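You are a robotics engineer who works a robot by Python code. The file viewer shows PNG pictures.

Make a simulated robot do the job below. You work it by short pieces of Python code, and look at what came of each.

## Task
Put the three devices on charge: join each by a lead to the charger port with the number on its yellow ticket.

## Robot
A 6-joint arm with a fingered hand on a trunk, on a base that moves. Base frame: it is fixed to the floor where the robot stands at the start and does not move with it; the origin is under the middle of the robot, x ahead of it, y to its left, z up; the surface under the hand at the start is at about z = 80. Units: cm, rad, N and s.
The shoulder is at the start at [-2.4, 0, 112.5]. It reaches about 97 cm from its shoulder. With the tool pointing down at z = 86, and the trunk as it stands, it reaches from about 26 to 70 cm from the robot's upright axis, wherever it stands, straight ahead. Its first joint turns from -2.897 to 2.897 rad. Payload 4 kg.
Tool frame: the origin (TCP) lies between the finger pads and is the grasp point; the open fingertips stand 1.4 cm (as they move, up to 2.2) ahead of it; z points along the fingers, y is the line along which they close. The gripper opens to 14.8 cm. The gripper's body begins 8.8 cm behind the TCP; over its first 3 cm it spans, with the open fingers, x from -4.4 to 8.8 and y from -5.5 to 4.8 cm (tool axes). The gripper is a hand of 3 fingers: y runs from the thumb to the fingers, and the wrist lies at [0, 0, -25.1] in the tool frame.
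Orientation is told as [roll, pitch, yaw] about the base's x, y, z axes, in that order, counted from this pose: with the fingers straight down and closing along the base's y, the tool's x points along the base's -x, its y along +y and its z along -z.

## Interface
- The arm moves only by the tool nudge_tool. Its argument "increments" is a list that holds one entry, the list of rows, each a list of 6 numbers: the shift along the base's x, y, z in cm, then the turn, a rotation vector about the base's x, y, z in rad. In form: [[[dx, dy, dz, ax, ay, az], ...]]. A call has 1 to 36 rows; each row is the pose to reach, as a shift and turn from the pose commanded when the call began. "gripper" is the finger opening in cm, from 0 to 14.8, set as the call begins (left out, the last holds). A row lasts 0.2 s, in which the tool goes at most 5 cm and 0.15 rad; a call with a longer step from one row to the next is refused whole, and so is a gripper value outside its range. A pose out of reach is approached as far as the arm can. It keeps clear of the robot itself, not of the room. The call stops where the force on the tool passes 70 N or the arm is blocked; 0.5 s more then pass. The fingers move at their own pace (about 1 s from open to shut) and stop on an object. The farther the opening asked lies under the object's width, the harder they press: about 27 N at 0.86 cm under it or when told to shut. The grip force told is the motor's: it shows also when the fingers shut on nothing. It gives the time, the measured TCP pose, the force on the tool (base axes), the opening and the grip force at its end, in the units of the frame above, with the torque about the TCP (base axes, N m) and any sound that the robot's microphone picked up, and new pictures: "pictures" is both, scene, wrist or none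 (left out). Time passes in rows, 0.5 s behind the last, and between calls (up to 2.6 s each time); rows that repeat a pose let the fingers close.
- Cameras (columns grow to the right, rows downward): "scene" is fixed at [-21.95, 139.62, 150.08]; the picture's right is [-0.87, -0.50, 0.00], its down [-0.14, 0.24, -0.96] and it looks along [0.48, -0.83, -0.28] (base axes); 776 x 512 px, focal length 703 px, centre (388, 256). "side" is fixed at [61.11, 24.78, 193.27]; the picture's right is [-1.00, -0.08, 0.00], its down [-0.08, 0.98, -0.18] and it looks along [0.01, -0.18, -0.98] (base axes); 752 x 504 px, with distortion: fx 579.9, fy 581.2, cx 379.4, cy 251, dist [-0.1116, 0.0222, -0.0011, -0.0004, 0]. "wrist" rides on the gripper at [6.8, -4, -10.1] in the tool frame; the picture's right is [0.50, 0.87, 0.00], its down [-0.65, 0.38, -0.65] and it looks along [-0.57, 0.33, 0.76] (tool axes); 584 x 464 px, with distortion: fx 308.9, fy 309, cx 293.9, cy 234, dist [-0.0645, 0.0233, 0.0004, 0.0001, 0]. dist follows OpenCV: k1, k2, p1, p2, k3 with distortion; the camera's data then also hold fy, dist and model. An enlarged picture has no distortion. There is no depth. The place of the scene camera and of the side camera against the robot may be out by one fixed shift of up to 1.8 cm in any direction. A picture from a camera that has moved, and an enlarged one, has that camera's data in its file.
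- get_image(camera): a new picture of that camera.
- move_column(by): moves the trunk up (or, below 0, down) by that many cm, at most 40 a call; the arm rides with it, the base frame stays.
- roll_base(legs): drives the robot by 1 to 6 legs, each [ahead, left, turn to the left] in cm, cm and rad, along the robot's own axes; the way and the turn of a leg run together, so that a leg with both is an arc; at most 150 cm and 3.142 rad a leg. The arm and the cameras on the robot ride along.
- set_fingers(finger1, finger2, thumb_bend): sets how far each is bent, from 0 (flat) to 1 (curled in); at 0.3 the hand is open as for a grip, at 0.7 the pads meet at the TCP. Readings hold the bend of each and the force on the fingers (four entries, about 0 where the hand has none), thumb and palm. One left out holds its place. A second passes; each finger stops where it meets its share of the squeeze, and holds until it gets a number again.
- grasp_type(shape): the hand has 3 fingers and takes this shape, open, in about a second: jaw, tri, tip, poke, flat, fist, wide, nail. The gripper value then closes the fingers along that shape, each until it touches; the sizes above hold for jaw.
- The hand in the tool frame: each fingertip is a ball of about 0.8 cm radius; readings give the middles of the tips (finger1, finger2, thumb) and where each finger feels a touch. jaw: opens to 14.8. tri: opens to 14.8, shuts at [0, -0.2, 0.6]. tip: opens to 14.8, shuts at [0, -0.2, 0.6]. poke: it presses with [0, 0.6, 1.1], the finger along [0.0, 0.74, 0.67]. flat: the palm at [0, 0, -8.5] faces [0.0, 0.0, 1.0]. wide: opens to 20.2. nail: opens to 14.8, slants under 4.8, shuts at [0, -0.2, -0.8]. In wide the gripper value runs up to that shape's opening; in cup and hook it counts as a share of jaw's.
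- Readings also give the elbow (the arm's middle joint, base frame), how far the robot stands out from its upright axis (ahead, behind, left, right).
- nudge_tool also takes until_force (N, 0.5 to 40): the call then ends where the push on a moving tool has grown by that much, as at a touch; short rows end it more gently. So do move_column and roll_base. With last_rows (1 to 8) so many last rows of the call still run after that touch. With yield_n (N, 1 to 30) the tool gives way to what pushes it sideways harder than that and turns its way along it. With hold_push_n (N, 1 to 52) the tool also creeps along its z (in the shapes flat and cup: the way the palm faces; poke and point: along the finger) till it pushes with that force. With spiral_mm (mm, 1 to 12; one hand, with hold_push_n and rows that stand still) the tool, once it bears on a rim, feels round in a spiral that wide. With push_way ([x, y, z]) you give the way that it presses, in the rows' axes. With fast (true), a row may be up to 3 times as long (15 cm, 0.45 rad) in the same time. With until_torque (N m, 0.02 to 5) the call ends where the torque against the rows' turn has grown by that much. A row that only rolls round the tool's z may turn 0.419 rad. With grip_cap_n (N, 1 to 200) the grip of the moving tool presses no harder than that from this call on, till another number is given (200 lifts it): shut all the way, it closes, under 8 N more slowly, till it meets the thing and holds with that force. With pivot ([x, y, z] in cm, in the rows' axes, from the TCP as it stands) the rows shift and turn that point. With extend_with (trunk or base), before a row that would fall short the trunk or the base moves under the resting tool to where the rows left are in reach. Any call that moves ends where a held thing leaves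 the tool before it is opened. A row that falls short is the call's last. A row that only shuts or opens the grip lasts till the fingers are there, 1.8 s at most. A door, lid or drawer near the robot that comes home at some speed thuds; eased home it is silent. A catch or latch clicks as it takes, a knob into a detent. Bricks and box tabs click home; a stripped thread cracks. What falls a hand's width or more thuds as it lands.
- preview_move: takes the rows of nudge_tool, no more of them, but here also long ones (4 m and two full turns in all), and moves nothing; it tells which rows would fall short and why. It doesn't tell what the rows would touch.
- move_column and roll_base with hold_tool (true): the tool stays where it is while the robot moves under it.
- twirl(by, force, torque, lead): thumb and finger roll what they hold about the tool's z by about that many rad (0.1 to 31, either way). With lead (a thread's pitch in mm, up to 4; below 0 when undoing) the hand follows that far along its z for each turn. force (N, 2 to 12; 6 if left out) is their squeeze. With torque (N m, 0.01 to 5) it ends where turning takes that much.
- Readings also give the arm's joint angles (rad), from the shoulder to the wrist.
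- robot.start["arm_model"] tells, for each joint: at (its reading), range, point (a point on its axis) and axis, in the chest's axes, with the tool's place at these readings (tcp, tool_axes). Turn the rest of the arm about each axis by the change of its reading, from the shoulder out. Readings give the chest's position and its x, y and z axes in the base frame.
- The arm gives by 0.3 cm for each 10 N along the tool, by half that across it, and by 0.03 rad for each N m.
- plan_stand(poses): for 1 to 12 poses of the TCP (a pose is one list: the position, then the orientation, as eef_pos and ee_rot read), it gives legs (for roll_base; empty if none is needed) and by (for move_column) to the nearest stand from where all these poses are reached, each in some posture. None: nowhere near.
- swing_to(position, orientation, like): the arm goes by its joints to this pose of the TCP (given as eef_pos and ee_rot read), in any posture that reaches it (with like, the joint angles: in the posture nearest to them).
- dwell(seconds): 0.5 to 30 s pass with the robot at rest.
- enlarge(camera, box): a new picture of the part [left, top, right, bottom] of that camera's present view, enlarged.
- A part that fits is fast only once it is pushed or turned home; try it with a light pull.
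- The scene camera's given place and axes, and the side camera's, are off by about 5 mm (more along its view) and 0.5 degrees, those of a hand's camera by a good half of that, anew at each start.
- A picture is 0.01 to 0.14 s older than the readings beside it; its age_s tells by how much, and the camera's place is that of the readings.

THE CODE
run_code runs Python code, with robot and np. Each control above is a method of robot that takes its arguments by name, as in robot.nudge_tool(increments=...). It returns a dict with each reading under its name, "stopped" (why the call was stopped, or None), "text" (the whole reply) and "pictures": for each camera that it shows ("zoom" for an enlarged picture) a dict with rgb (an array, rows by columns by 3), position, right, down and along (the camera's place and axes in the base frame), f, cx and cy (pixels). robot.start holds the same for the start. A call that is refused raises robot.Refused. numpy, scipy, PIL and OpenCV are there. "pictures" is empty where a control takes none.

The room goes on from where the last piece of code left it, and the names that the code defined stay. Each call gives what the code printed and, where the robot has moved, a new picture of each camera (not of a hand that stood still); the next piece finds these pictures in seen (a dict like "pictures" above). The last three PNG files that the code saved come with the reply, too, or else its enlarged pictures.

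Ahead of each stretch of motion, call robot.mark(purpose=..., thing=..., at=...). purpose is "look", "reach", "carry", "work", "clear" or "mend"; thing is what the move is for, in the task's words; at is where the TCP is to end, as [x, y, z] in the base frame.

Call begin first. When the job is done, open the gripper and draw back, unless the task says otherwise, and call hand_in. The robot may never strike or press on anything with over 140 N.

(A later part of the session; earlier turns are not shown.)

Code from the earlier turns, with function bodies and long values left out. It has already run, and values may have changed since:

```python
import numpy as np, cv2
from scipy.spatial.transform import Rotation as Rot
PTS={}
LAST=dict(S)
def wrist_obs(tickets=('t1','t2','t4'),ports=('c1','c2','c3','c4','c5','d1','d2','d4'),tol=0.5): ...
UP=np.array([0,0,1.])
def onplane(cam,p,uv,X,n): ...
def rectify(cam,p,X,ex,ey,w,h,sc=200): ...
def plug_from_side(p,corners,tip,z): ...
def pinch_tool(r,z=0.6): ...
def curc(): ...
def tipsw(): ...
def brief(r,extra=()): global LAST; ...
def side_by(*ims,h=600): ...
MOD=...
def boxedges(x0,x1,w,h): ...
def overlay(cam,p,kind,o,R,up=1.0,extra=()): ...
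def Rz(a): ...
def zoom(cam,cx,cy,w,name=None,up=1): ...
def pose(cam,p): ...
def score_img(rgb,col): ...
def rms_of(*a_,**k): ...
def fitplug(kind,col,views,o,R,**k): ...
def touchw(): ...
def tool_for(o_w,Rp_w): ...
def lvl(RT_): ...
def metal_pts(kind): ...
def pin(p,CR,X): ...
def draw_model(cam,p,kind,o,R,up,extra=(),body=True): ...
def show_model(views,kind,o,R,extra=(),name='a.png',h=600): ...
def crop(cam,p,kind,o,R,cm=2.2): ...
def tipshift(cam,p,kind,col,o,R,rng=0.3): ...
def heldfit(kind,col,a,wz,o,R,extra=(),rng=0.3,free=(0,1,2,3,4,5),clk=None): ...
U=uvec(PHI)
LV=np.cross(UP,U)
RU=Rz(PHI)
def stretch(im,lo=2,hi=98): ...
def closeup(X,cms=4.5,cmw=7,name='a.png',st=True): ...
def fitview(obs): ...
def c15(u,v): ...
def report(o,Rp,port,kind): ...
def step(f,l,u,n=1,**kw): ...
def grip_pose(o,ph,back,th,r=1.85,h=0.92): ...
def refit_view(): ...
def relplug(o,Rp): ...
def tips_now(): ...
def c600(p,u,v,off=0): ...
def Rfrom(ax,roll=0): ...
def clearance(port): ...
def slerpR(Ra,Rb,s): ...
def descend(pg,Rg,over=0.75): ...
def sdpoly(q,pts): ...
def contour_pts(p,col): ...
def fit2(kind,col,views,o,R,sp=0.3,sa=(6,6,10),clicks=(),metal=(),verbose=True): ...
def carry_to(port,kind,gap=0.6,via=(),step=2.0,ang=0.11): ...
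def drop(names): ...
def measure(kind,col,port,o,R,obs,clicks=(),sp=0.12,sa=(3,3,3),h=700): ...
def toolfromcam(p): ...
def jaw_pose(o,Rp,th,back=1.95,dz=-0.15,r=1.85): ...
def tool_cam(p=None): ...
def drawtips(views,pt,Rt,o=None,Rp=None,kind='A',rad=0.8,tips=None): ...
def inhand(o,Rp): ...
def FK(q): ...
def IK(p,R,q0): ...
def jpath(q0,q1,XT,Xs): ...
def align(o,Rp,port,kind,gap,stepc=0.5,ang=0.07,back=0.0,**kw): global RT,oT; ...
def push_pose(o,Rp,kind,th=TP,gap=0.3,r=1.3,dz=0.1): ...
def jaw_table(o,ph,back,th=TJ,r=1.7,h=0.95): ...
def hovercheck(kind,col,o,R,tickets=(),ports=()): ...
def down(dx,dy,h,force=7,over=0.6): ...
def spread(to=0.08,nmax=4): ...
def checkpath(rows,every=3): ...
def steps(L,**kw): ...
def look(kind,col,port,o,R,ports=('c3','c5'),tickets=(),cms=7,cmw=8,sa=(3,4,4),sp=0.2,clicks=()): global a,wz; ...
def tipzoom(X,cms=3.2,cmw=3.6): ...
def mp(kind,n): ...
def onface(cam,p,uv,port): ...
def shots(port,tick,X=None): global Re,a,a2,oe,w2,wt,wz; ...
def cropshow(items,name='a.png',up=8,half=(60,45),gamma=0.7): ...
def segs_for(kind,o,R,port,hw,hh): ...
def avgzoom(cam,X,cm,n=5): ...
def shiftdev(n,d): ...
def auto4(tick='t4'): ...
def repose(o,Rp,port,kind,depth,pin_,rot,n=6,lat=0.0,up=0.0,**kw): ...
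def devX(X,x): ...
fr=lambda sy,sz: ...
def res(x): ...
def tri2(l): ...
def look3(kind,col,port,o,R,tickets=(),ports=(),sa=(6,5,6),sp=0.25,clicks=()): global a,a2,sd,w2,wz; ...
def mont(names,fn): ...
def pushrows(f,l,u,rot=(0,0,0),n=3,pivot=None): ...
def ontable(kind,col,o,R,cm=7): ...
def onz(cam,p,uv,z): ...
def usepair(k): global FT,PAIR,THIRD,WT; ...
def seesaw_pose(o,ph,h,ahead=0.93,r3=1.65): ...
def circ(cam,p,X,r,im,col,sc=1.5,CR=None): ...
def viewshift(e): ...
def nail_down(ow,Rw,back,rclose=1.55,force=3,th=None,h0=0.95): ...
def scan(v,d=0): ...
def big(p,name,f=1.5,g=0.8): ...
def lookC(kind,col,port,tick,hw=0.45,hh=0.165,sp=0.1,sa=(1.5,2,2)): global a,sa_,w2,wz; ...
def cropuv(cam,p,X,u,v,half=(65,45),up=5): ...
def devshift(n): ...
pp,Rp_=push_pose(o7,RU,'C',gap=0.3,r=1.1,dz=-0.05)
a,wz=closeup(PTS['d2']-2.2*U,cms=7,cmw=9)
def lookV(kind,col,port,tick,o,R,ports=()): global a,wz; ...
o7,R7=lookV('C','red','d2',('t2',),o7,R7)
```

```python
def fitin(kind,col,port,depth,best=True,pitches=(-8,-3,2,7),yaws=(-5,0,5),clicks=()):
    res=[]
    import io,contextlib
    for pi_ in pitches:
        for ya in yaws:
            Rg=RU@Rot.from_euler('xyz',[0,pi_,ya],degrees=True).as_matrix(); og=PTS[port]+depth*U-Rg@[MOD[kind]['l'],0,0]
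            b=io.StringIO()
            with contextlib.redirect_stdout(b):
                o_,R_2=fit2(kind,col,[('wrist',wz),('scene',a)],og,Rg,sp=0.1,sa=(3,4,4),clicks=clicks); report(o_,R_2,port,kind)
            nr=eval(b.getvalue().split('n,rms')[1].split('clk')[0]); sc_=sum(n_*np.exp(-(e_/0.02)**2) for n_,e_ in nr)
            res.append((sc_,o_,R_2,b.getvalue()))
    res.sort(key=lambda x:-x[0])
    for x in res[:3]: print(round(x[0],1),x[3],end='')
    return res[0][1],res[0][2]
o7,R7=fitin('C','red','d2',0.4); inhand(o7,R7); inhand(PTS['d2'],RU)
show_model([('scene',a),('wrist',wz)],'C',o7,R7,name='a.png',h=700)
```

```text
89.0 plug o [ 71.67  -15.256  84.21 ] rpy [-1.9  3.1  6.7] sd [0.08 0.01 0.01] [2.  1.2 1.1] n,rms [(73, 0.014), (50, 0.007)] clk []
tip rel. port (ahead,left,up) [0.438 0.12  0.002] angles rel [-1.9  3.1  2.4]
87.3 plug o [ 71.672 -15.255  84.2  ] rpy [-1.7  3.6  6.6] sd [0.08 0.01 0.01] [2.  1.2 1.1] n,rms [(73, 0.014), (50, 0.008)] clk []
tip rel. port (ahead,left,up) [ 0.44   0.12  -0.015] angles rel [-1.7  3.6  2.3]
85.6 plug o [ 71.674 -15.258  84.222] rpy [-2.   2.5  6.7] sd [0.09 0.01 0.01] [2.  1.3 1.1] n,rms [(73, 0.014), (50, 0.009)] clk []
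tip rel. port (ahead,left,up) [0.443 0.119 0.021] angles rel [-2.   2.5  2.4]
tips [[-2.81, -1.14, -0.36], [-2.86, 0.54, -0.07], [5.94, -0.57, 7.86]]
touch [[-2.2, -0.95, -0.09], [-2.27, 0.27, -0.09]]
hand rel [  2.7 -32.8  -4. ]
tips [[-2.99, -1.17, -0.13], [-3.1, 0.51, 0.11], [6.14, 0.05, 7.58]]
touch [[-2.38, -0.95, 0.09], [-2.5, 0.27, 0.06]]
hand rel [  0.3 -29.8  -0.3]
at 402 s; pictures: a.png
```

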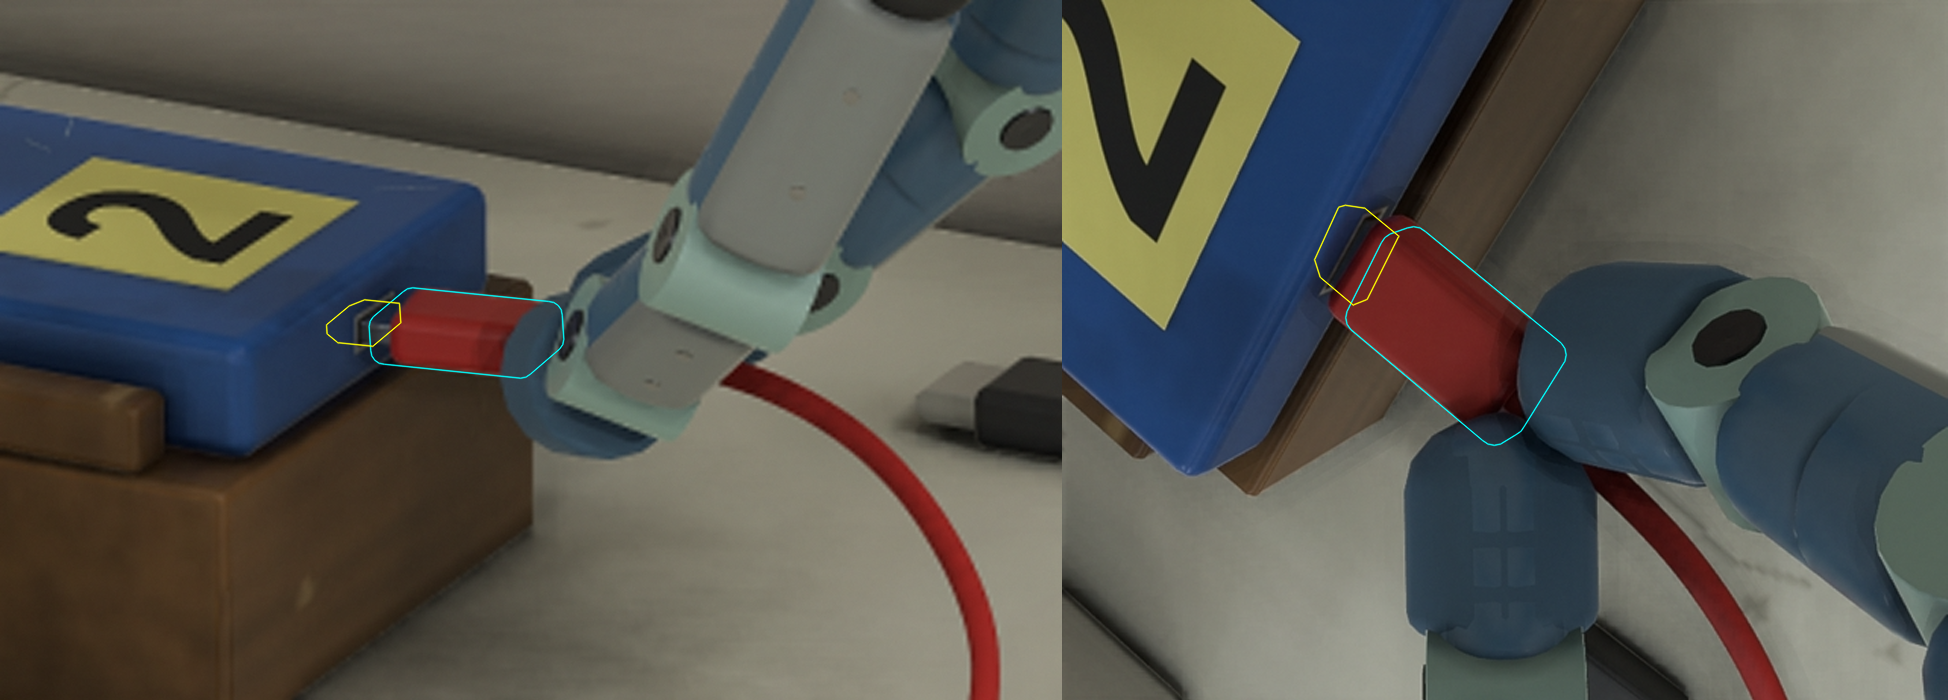

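```python
sa_=avgzoom('scene',PTS['d2']-1.0*U,4.0,n=6); w2=avgzoom('wrist',PTS['d2']-1.0*U,5,n=2); sd=avgzoom('side',PTS['d2']-1.0*U,6,n=3)
S=[([PTS['d2']+a_*.45*LV+b_*.165*UP for a_,b_ in ((1,1),(-1,1),(-1,-1),(1,-1),(1,1))],(0,255,255))]
cropshow([('scene',sa_,PTS['d2']-0.8*U,S)],up=8,half=(90,55))
big(w2,'w.png',2); big(sd,'s.png',1.5)
```

```text
at 402 s; pictures: a.png, w.png, s.png
```

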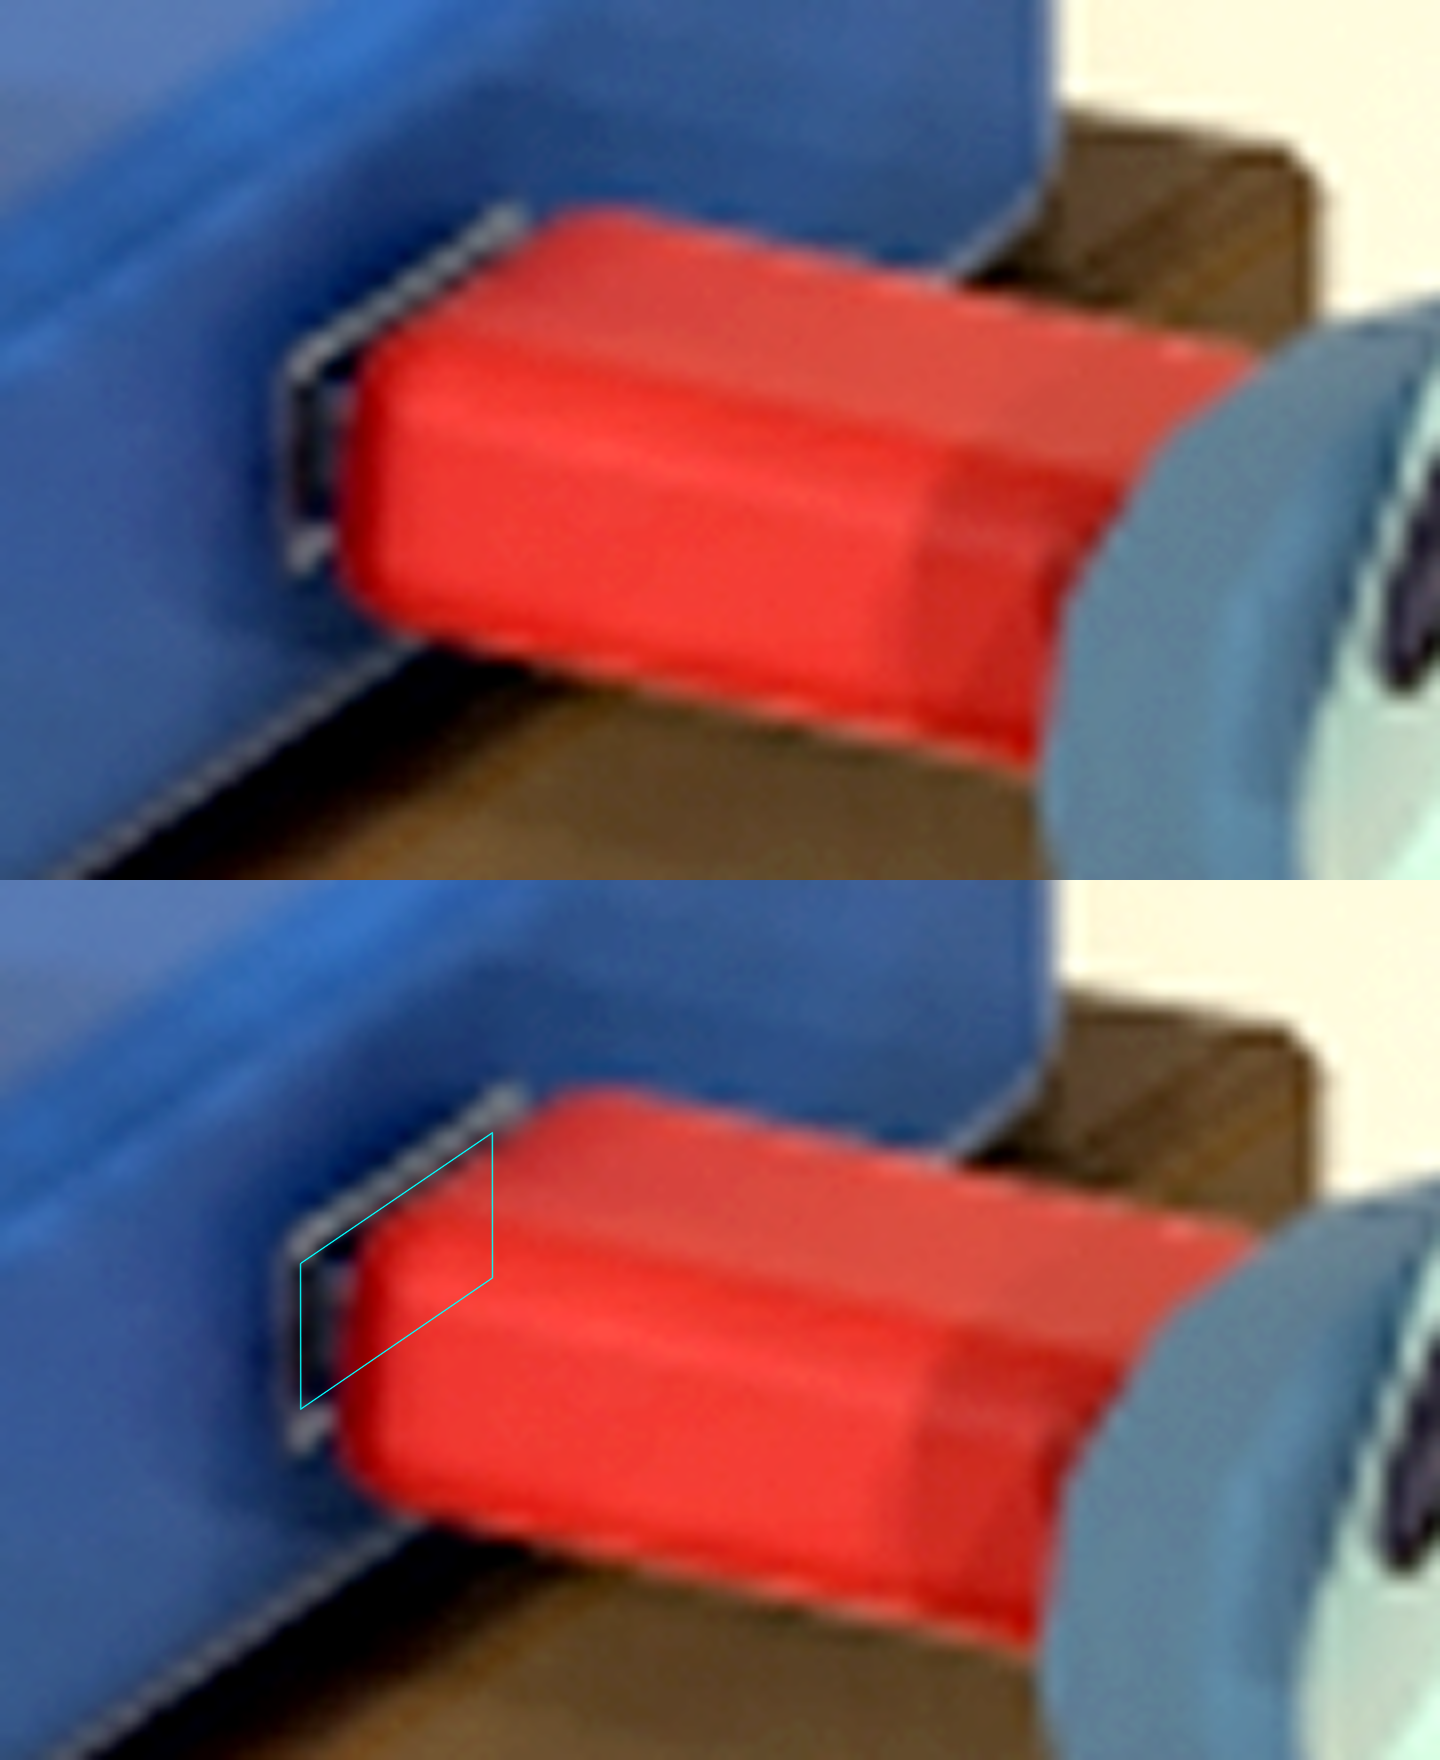

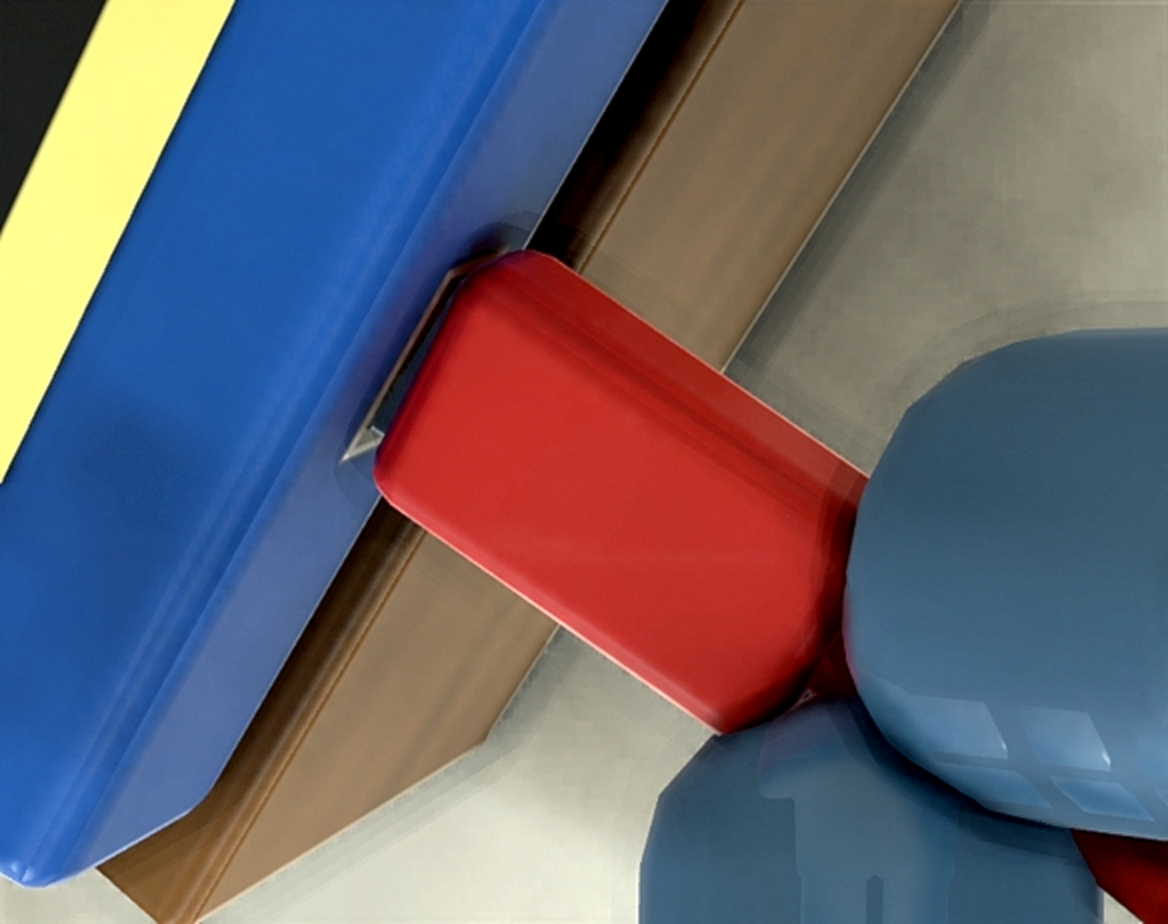

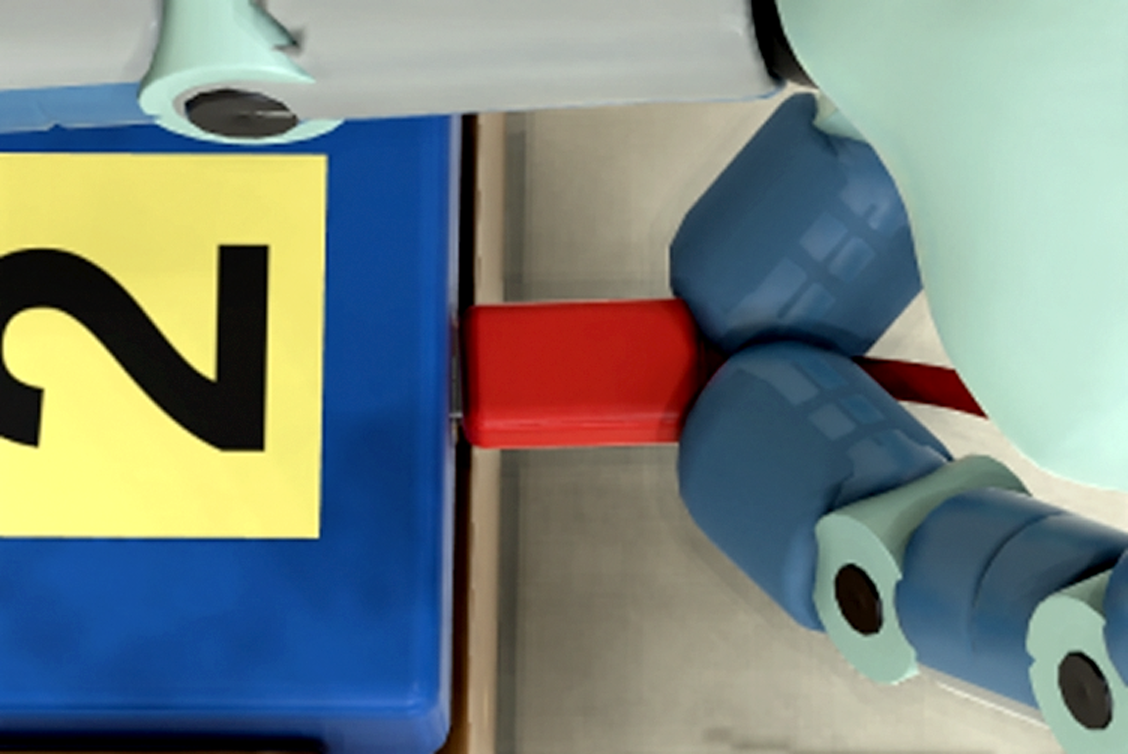

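```python
r=steps([(0.13*i,0.012*i,-0.008*i) for i in range(1,6)])
sa_=avgzoom('scene',PTS['d2']-1.0*U,4.0,n=4); w2=avgzoom('wrist',PTS['d2']-1.0*U,5,n=1); sd=avgzoom('side',PTS['d2']-1.0*U,6,n=2)
big(sa_,'a.png'); big(w2,'w.png',1.5); big(sd,'s.png',1.5)
```

```text
{'t': 403.3, 'eef_pos': [69.39, -15.25, 84.93], 'ee_rot': [-0.52, 0.0, 1.644], 'contact_force': [-10.7, -0.7, 1.3], 'wrist_torque': [0.0, 0.14, 0.0], 'gripper_force': 6.0, 'bend': [0.69, 0.7, 0.01], 'finger forces': [5.2, 6.7, 0.0, 0.0, 0.0, 0.0], 'fingertips': [[0.86, 0.7, 0.59], [-0.65, 0.61, 0.55], [0.03, -11.24, -1.52]], 'touch': [[0.69, 0.23, 0.97], [-0.61, 0.08, 0.77], None]}
at 404 s; pictures: scene, wrist, side, a.png, w.png, s.png
```

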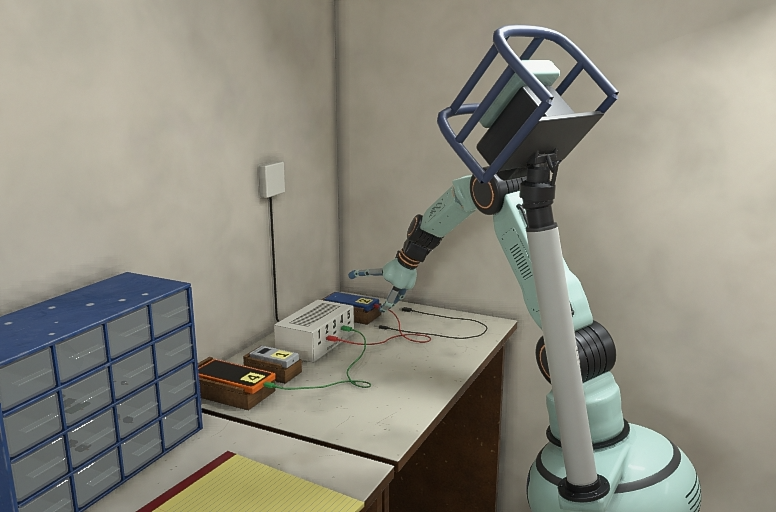

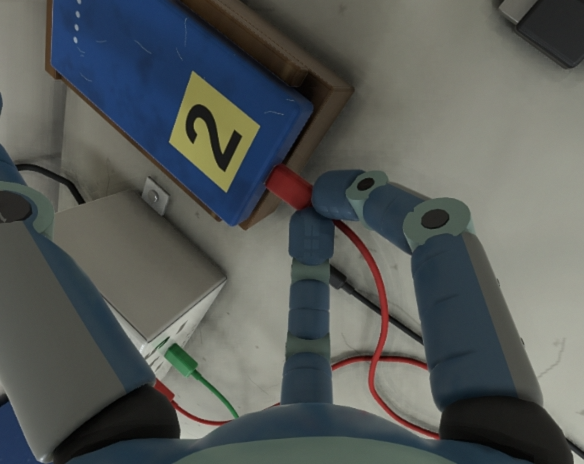

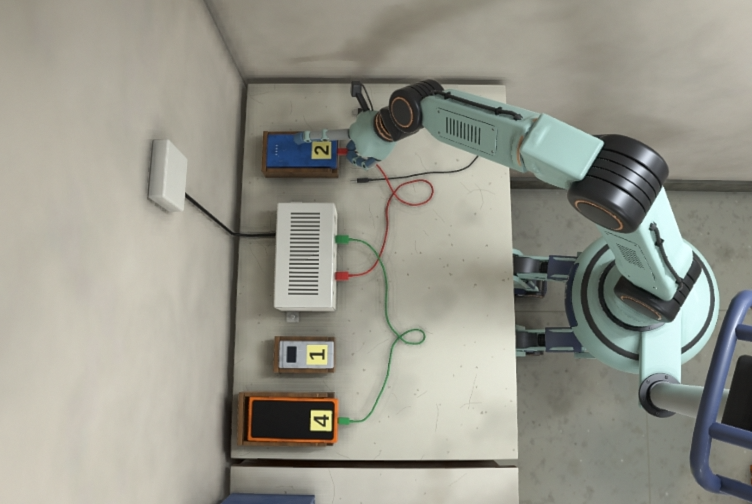

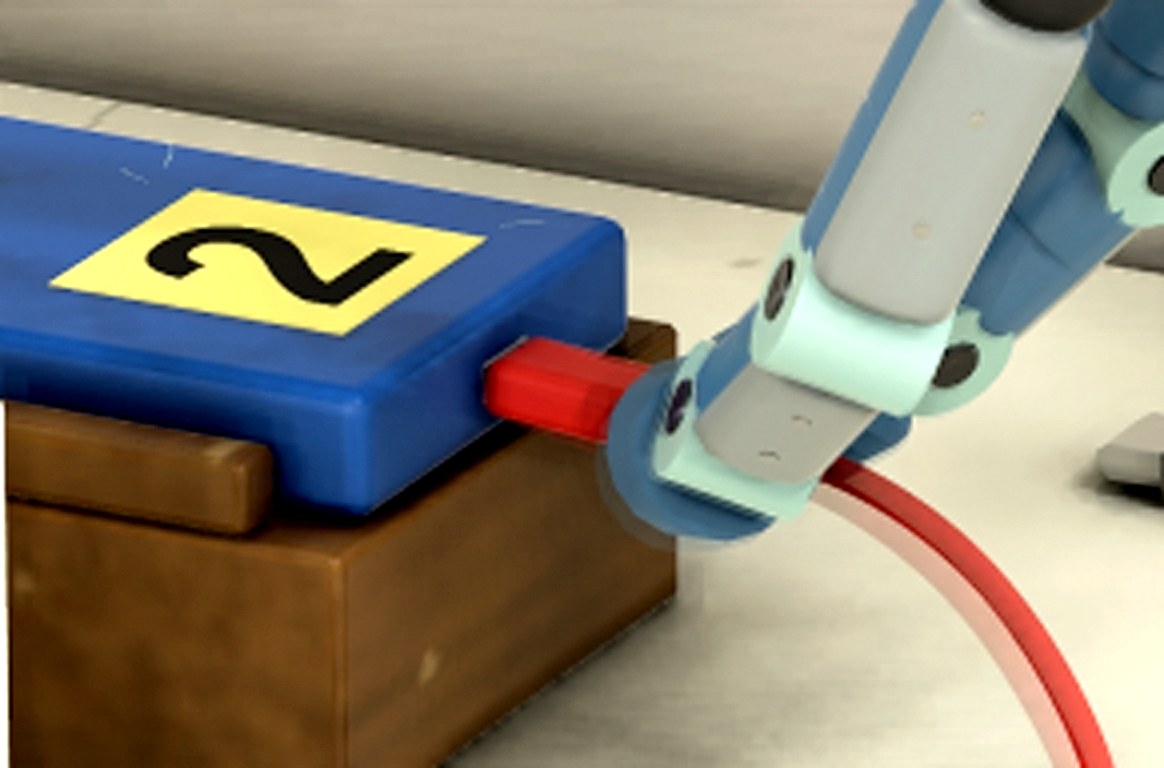

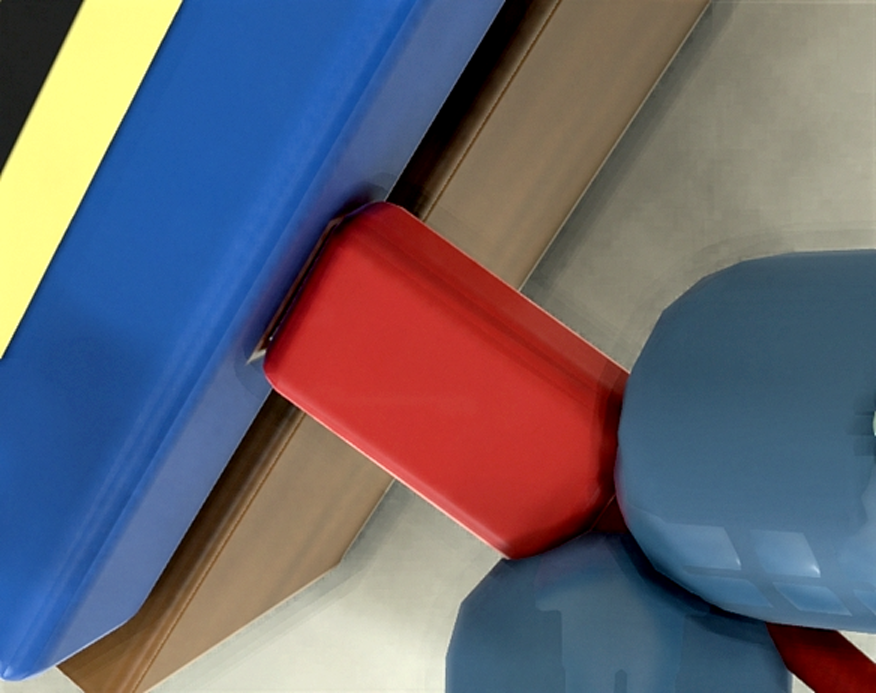

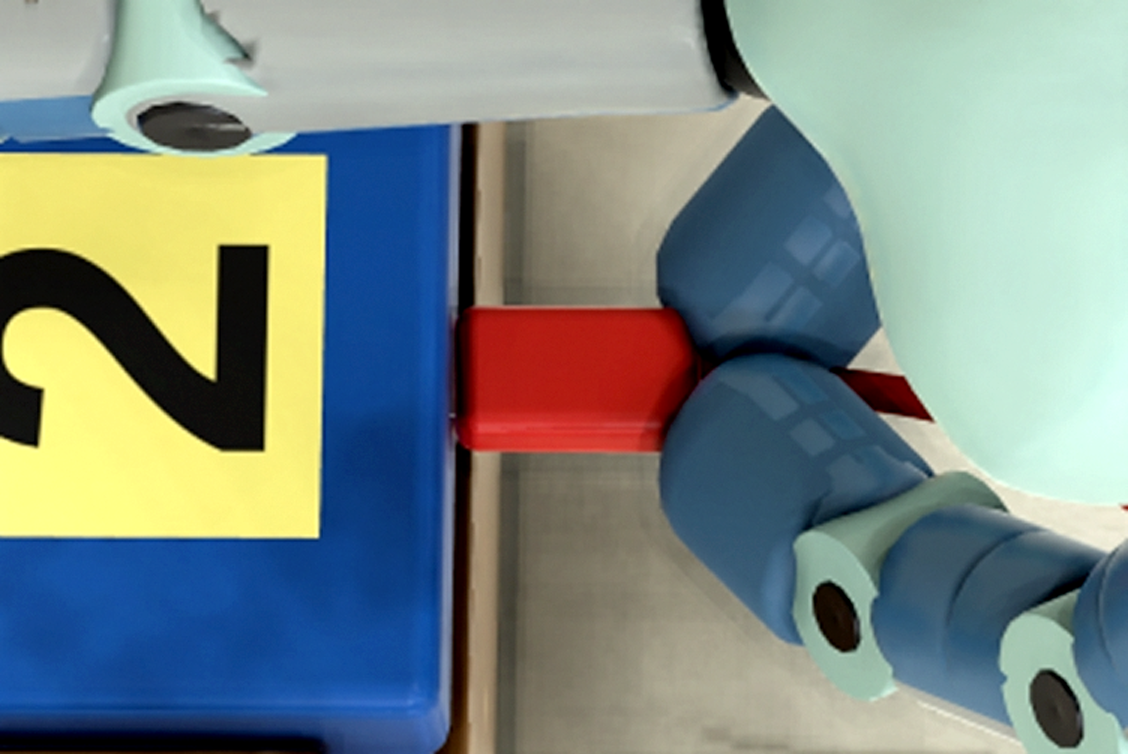

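```python
print(LAST['text'][:900])
r=steps([(0.12*i,0.0,0.02*i) for i in range(1,5)])
sa_=avgzoom('scene',PTS['d2']-1.0*U,4.0,n=4); w2=avgzoom('wrist',PTS['d2']-1.0*U,5,n=1); sd=avgzoom('side',PTS['d2']-1.0*U,6,n=2)
big(sa_,'a.png'); big(w2,'w.png',1.5); big(sd,'s.png',1.5)
```

```text
t: 403.3
eef_pos: [69.39, -15.25, 84.93]
ee_rot: [-0.52, 0.0, 1.644]
contact_force: [-10.7, -0.7, 1.3]
wrist_torque: [0.0, 0.14, 0.0]
gripper_width: 10.62
gripper_force: 6.0
shape: fingers
bend: [0.69, 0.7, 0.01]
finger forces: [5.2, 6.7, 0.0, 0.0, 0.0, 0.0]
fingertips: [[0.86, 0.7, 0.59], [-0.65, 0.61, 0.55], [0.03, -11.24, -1.52]]
touch: [[0.69, 0.23, 0.97], [-0.61, 0.08, 0.77], -]
joint angles: [0.504, 0.298, 0.0, 1.681, 0.684, 0.613, 2.096]
elbow: [31.14, -0.16, 123.03]
joints allow a turn about the tool's z of: [0.873, -5.061]
trunk travel left (down, up): [-7.6, 24.1]
robot x, y, heading: [13.64, 6.56, -0.003]
stands out: [66.0, 31.7, 35.1, 31.8]
chest position: [7.84, 7.11, 92.87]
chest axes: [[0.9744, -0.0029, -0.2247], [0.003, 1.0, 0.0001], [0.2247, -0.0007, 0.9744]]
{'t': 404.9, 'eef_pos': [69.56, -15.36, 84.97], 'ee_rot': [-0.515, -0.001, 1.641], 'contact_force': [-19.9, -2.7, 0.6], 'wrist_torque': [-0.03, 0.19, 0.01], 'gripper_force': 9.7, 'bend': [0.69, 0.7, 0.01], 'finger forces': [9.1, 10.5, 0.0, 0.0, 0.0, 0.1], 'fingertips': [[0.7, 0.74, 0.73], [-0.65, 0.61, 0.55], [0.03, -11.24, -1.52]], 'touch': [[0.77, 0.21, 0.91], [-0.64, 0.06, 0.74], None]}
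at 406 s; pictures: scene, wrist, side, a.png, w.png, s.png
```

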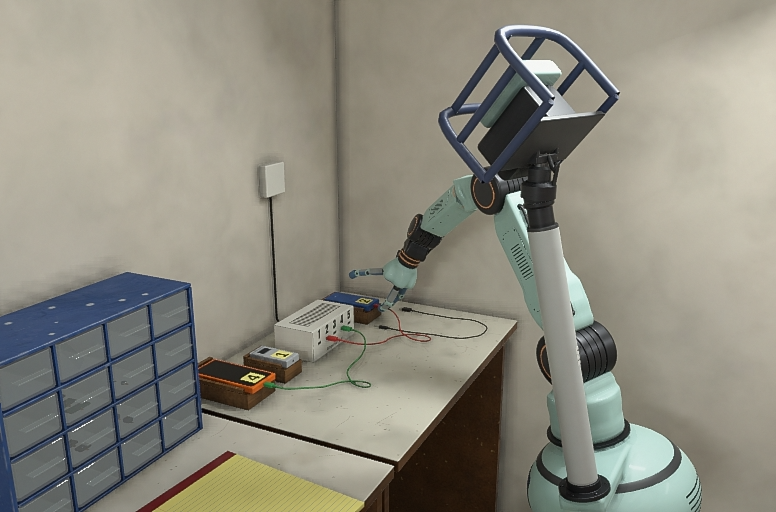

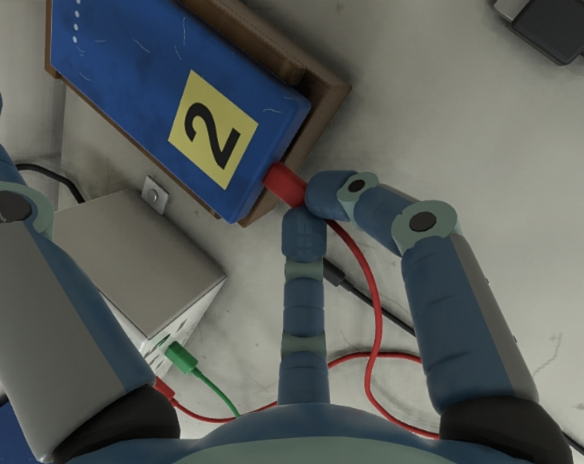

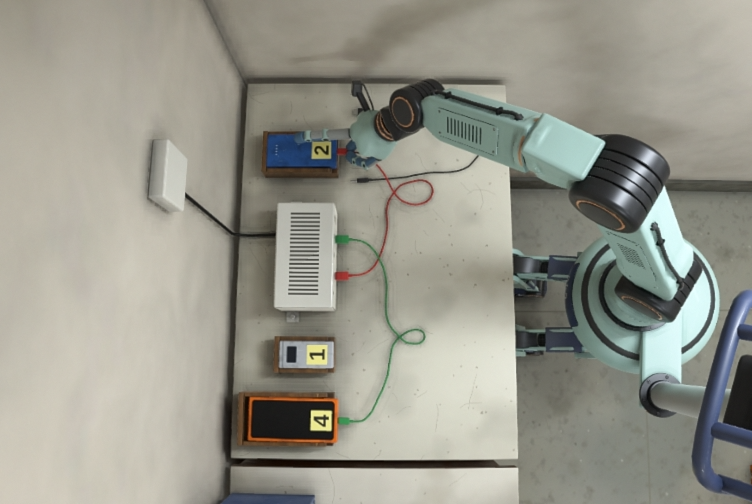

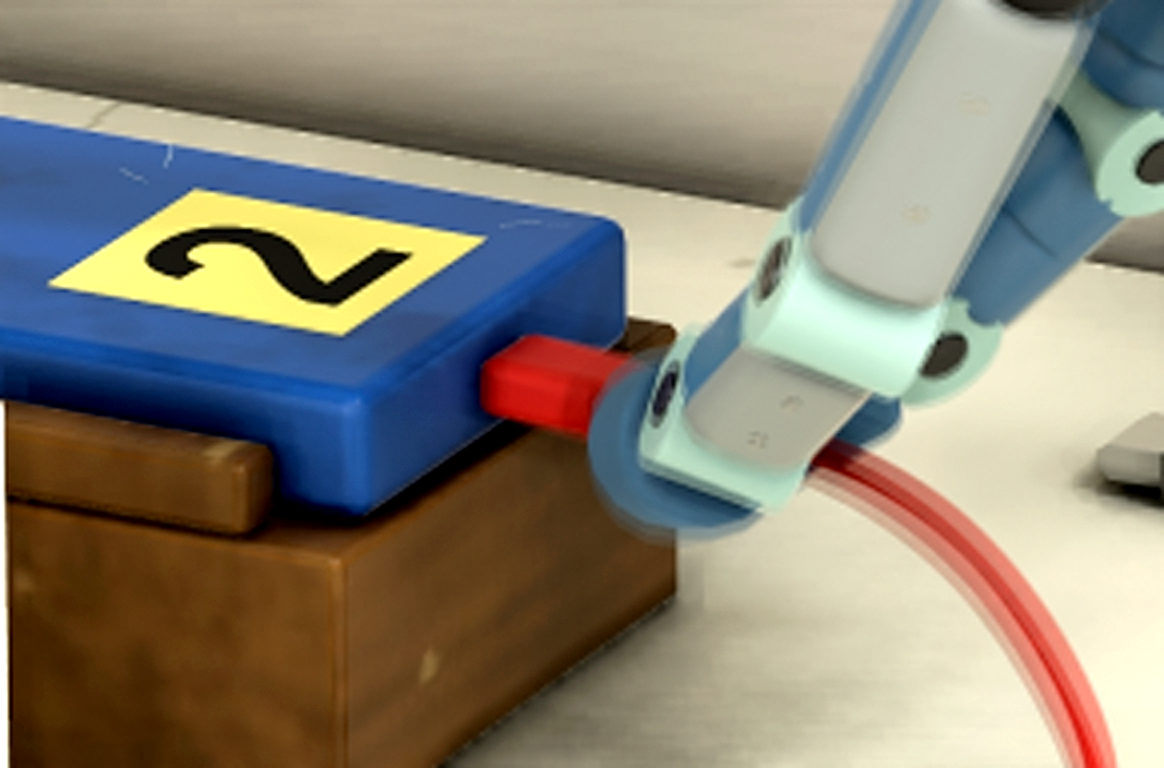

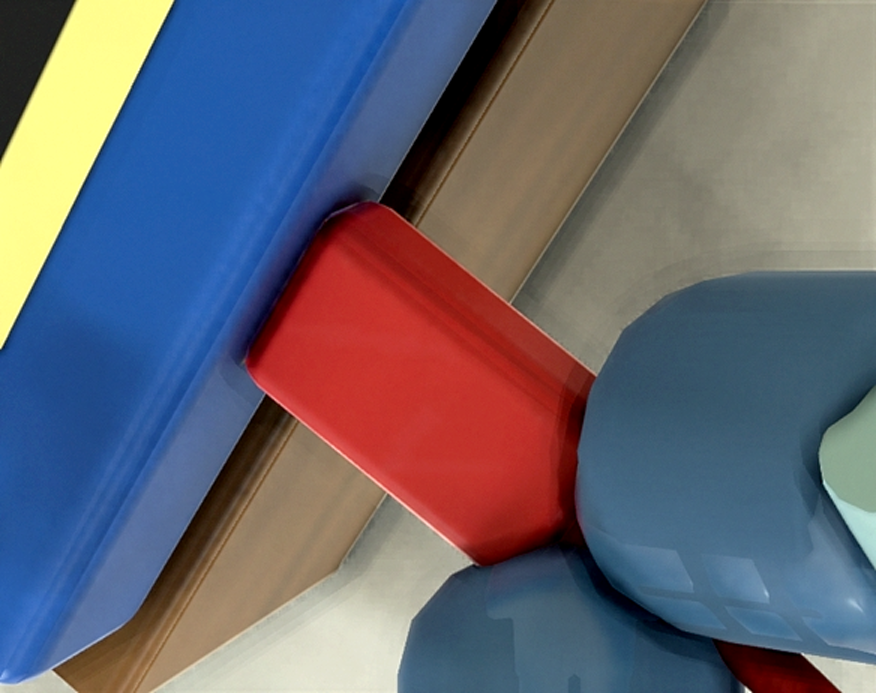

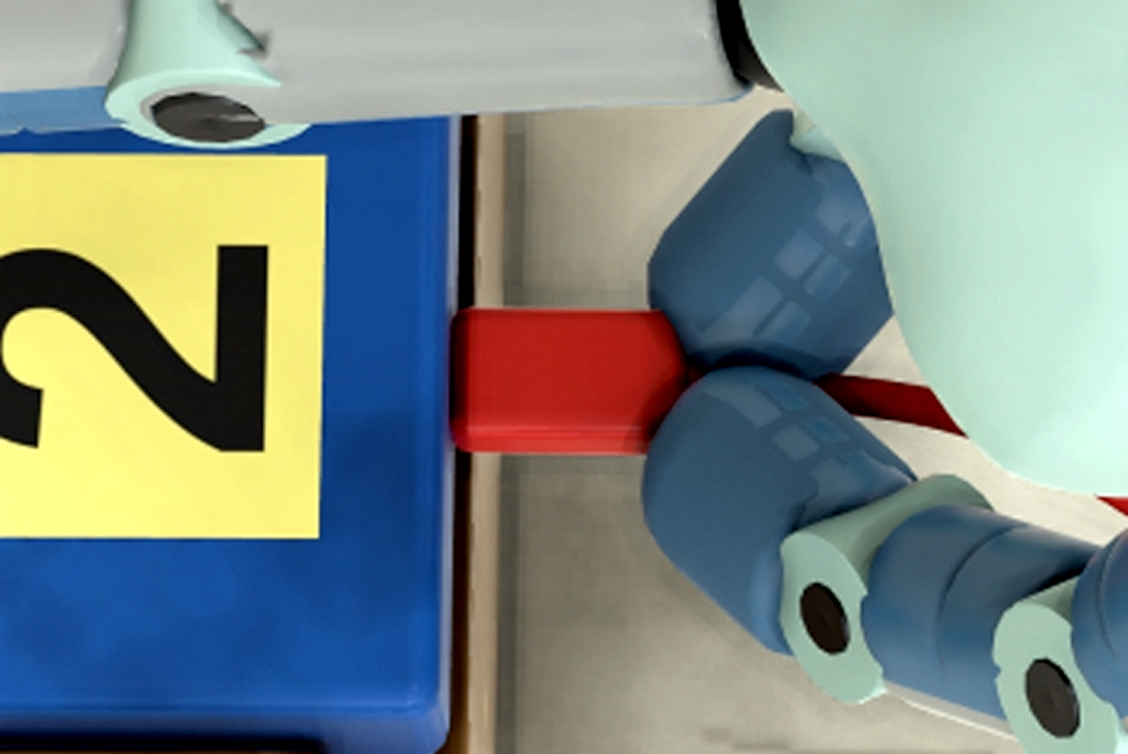

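```python
print(LAST['text']); print([k for k in LAST.keys()])
```

```text
t: 404.9
eef_pos: [69.56, -15.36, 84.97]
ee_rot: [-0.515, -0.001, 1.641]
contact_force: [-19.9, -2.7, 0.6]
wrist_torque: [-0.03, 0.19, 0.01]
gripper_width: 10.61
gripper_force: 9.7
shape: fingers
bend: [0.69, 0.7, 0.01]
finger forces: [9.1, 10.5, 0.0, 0.0, 0.0, 0.1]
fingertips: [[0.7, 0.74, 0.73], [-0.65, 0.61, 0.55], [0.03, -11.24, -1.52]]
touch: [[0.77, 0.21, 0.91], [-0.64, 0.06, 0.74], -]
joint angles: [0.503, 0.302, 0.0, 1.672, 0.67, 0.616, 2.112]
elbow: [31.26, -0.3, 122.93]
joints allow a turn about the tool's z of: [0.873, -5.061]
trunk travel left (down, up): [-7.6, 24.1]
robot x, y, heading: [13.64, 6.56, -0.003]
stands out: [66.1, 31.8, 35.1, 31.9]
chest position: [7.69, 7.15, 92.97]
chest axes: [[0.9746, -0.0031, -0.224], [0.0033, 1.0, 0.0003], [0.224, -0.0011, 0.9746]]
['stopped', 'text', 't', 'eef_pos', 'ee_rot', 'contact_force', 'wrist_torque', 'gripper_width', 'gripper_force', 'shape', 'bend', 'finger forces', 'fingertips', 'touch', 'joint angles', 'elbow', "joints allow a turn about the tool's z of", 'trunk travel left (down, up)', 'robot x, y, heading', 'stands out', 'chest position', 'chest axes', 'pictures']
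at 406 s; pictures: none, as the robot has not moved
```

```python
g_=robot.get_image(camera='wrist'); print(g_['text'][:1200])
a,wz=closeup(PTS['d2']-1.6*U,cms=7,cmw=7)
wrist_obs(('t2',),()); refit_view()
sd=avgzoom('side',PTS['d2']-1.0*U,6,n=2)
og=PTS['d2'].copy()
o7,R7=fit2('C','red',[('wrist',wz),('scene',a),('side',sd)],og,RU,sp=0.1,sa=(3,4,3)); report(o7,R7,'d2','C')
show_model([('scene',a),('wrist',wz),('side',sd)],'C',o7,R7,name='a.png',h=500)
```

```text
taken
[('t2', array([-0.02,  0.24]))]
view e [ 0.134 -0.176 -0.071 -0.     0.     0.001] res [ 0.003  0.007  0.     0.     0.001 -0.    -0.004 -0.012]
plug o [ 71.901 -15.321  84.146] rpy [-0.8 -1.4  4.4] sd [0.1  0.   0.01] [2.2 1.2 0.5] n,rms [(86, 0.007), (17, 0.007), (116, 0.004)] clk []
tip rel. port (ahead,left,up) [ 0.665  0.012 -0.01 ] angles rel [-0.8 -1.4  0.1]
at 406 s; pictures: s.png, w.png
```

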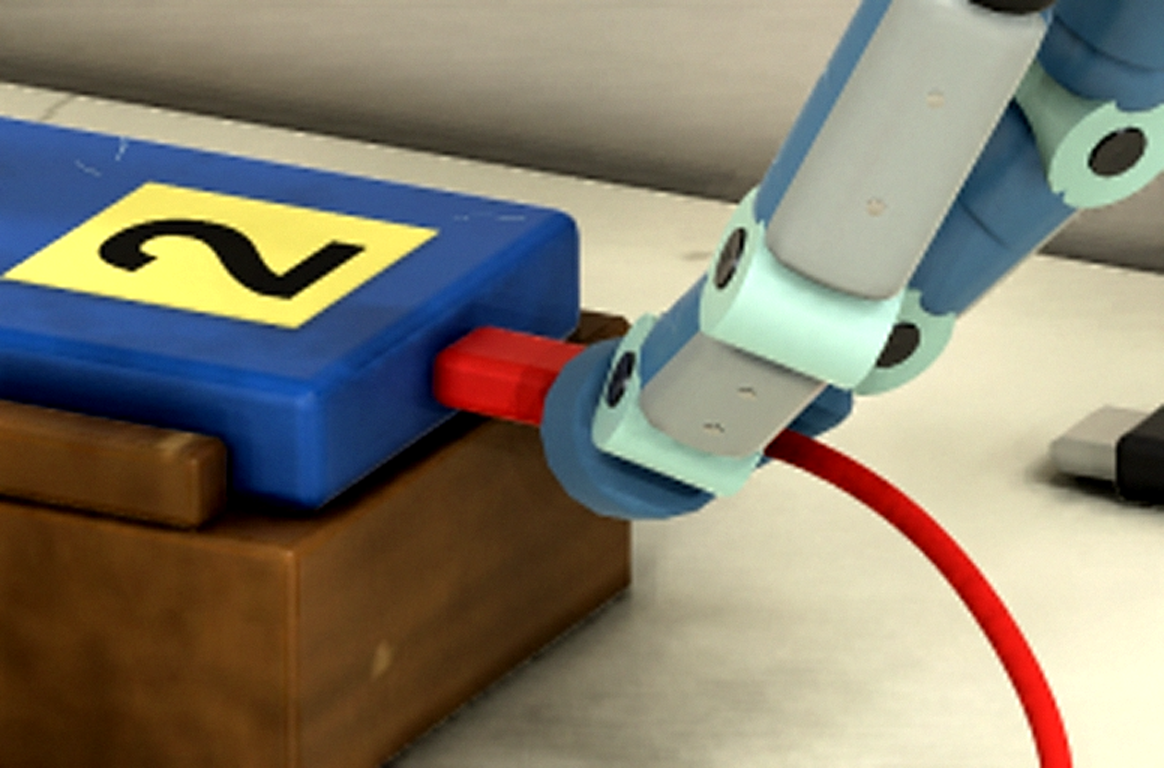

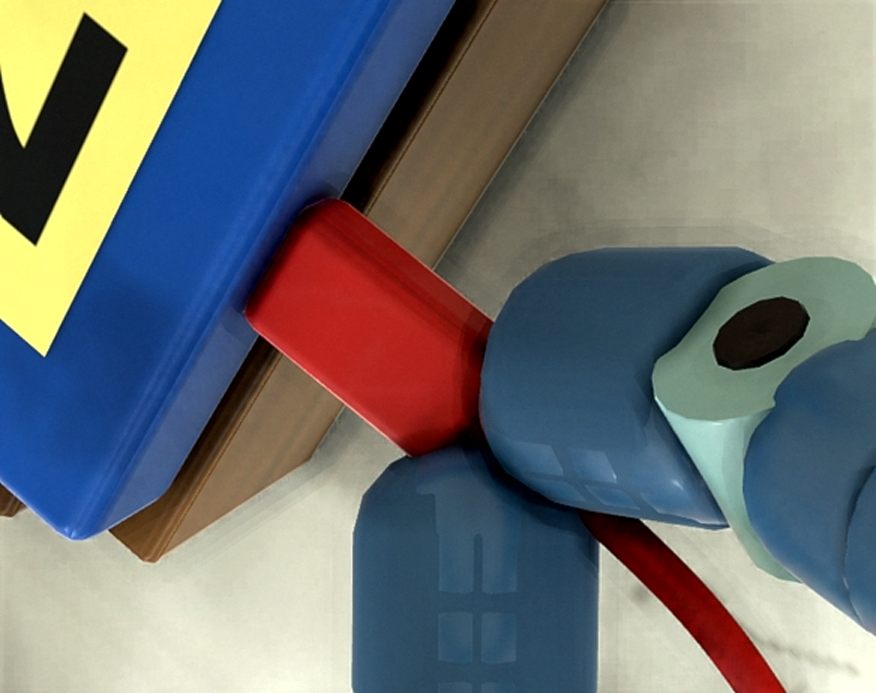

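```python
robot.mark(purpose="clear",thing="red lead's small plug",at=[69.0,-15.4,85.0])
r=steps([(-0.3,0,0),(-0.6,0,0)]); print([l for l in r['text'].split('\n') if l.split(':')[0] not in r or 'snap' in l])
r=brief(robot.set_fingers(finger1=0.5,finger2=0.5)); print([l for l in r['text'].split('\n') if l.split(':')[0] not in r or 'snap' in l], list(r.keys()))
a,wz=closeup(PTS['d2']-1.6*U,cms=7,cmw=7)
wrist_obs(('t2',),()); refit_view()
sd=avgzoom('side',PTS['d2']-1.0*U,6,n=2)
o7,R7=fit2('C','red',[('wrist',wz),('scene',a),('side',sd)],o7,R7,sp=0.1,sa=(3,4,3)); report(o7,R7,'d2','C'); big(sd,'b.png')
```

```text
{'t': 406.3, 'eef_pos': [69.16, -15.27, 84.87], 'ee_rot': [-0.517, -0.003, 1.641], 'contact_force': [-18.9, -1.4, -0.2], 'wrist_torque': [-0.01, 0.11, -0.04], 'gripper_force': 8.8, 'bend': [0.69, 0.72, 0.01], 'finger forces': [10.2, 8.5, 0.0, 0.1, 0.0, 0.0], 'fingertips': [[0.84, 0.2, 0.59], [-0.54, 0.08, 0.38], [0.03, -11.24, -1.52]], 'touch': [[0.92, -0.26, 0.86], [-0.26, -0.39, 0.64], None]}
[]
{'t': 407.6, 'eef_pos': [69.78, -15.28, 84.84], 'ee_rot': [-0.525, -0.002, 1.645], 'contact_force': [0.6, 0.3, 1.3], 'mean force': [-4.86, -0.58, 0.15], 'wrist_torque': [-0.05, -0.01, 0.0], 'gripper_force': 0.1, 'bend': [0.51, 0.53, 0.01], 'finger forces': [0.1, 0.0, 0.0, 0.0, 0.0, 0.1], 'fingertips': [[3.64, 2.11, 0.5], [-3.53, 2.03, 0.63], [0.03, -11.24, -1.52]]}
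[] ['stopped', 'text', 't', 'eef_pos', 'ee_rot', 'contact_force', 'mean force', 'wrist_torque', 'gripper_width', 'gripper_force', 'shape', 'bend', 'finger forces', 'fingertips', 'joint angles', 'elbow', 'trunk travel left (down, up)', 'robot x, y, heading', 'stands out', 'chest position', 'chest axes', 'pictures']
[('t2', array([-0.03,  0.19]))]
view e [ 0.083 -0.161 -0.035  0.     0.     0.   ] res [ 0.004  0.007  0.003 -0.003 -0.002  0.004 -0.003 -0.011]
plug o [ 71.96  -15.315  84.151] rpy [-0.6  0.3  4.4] sd [0.01 0.   0.01] [2.  0.7 0.4] n,rms [(122, 0.007), (60, 0.01), (156, 0.006)] clk []
tip rel. port (ahead,left,up) [ 0.724  0.014 -0.025] angles rel [-0.6  0.3  0.1]
at 408 s; pictures: scene, wrist, side, s.png, w.png, b.png
```

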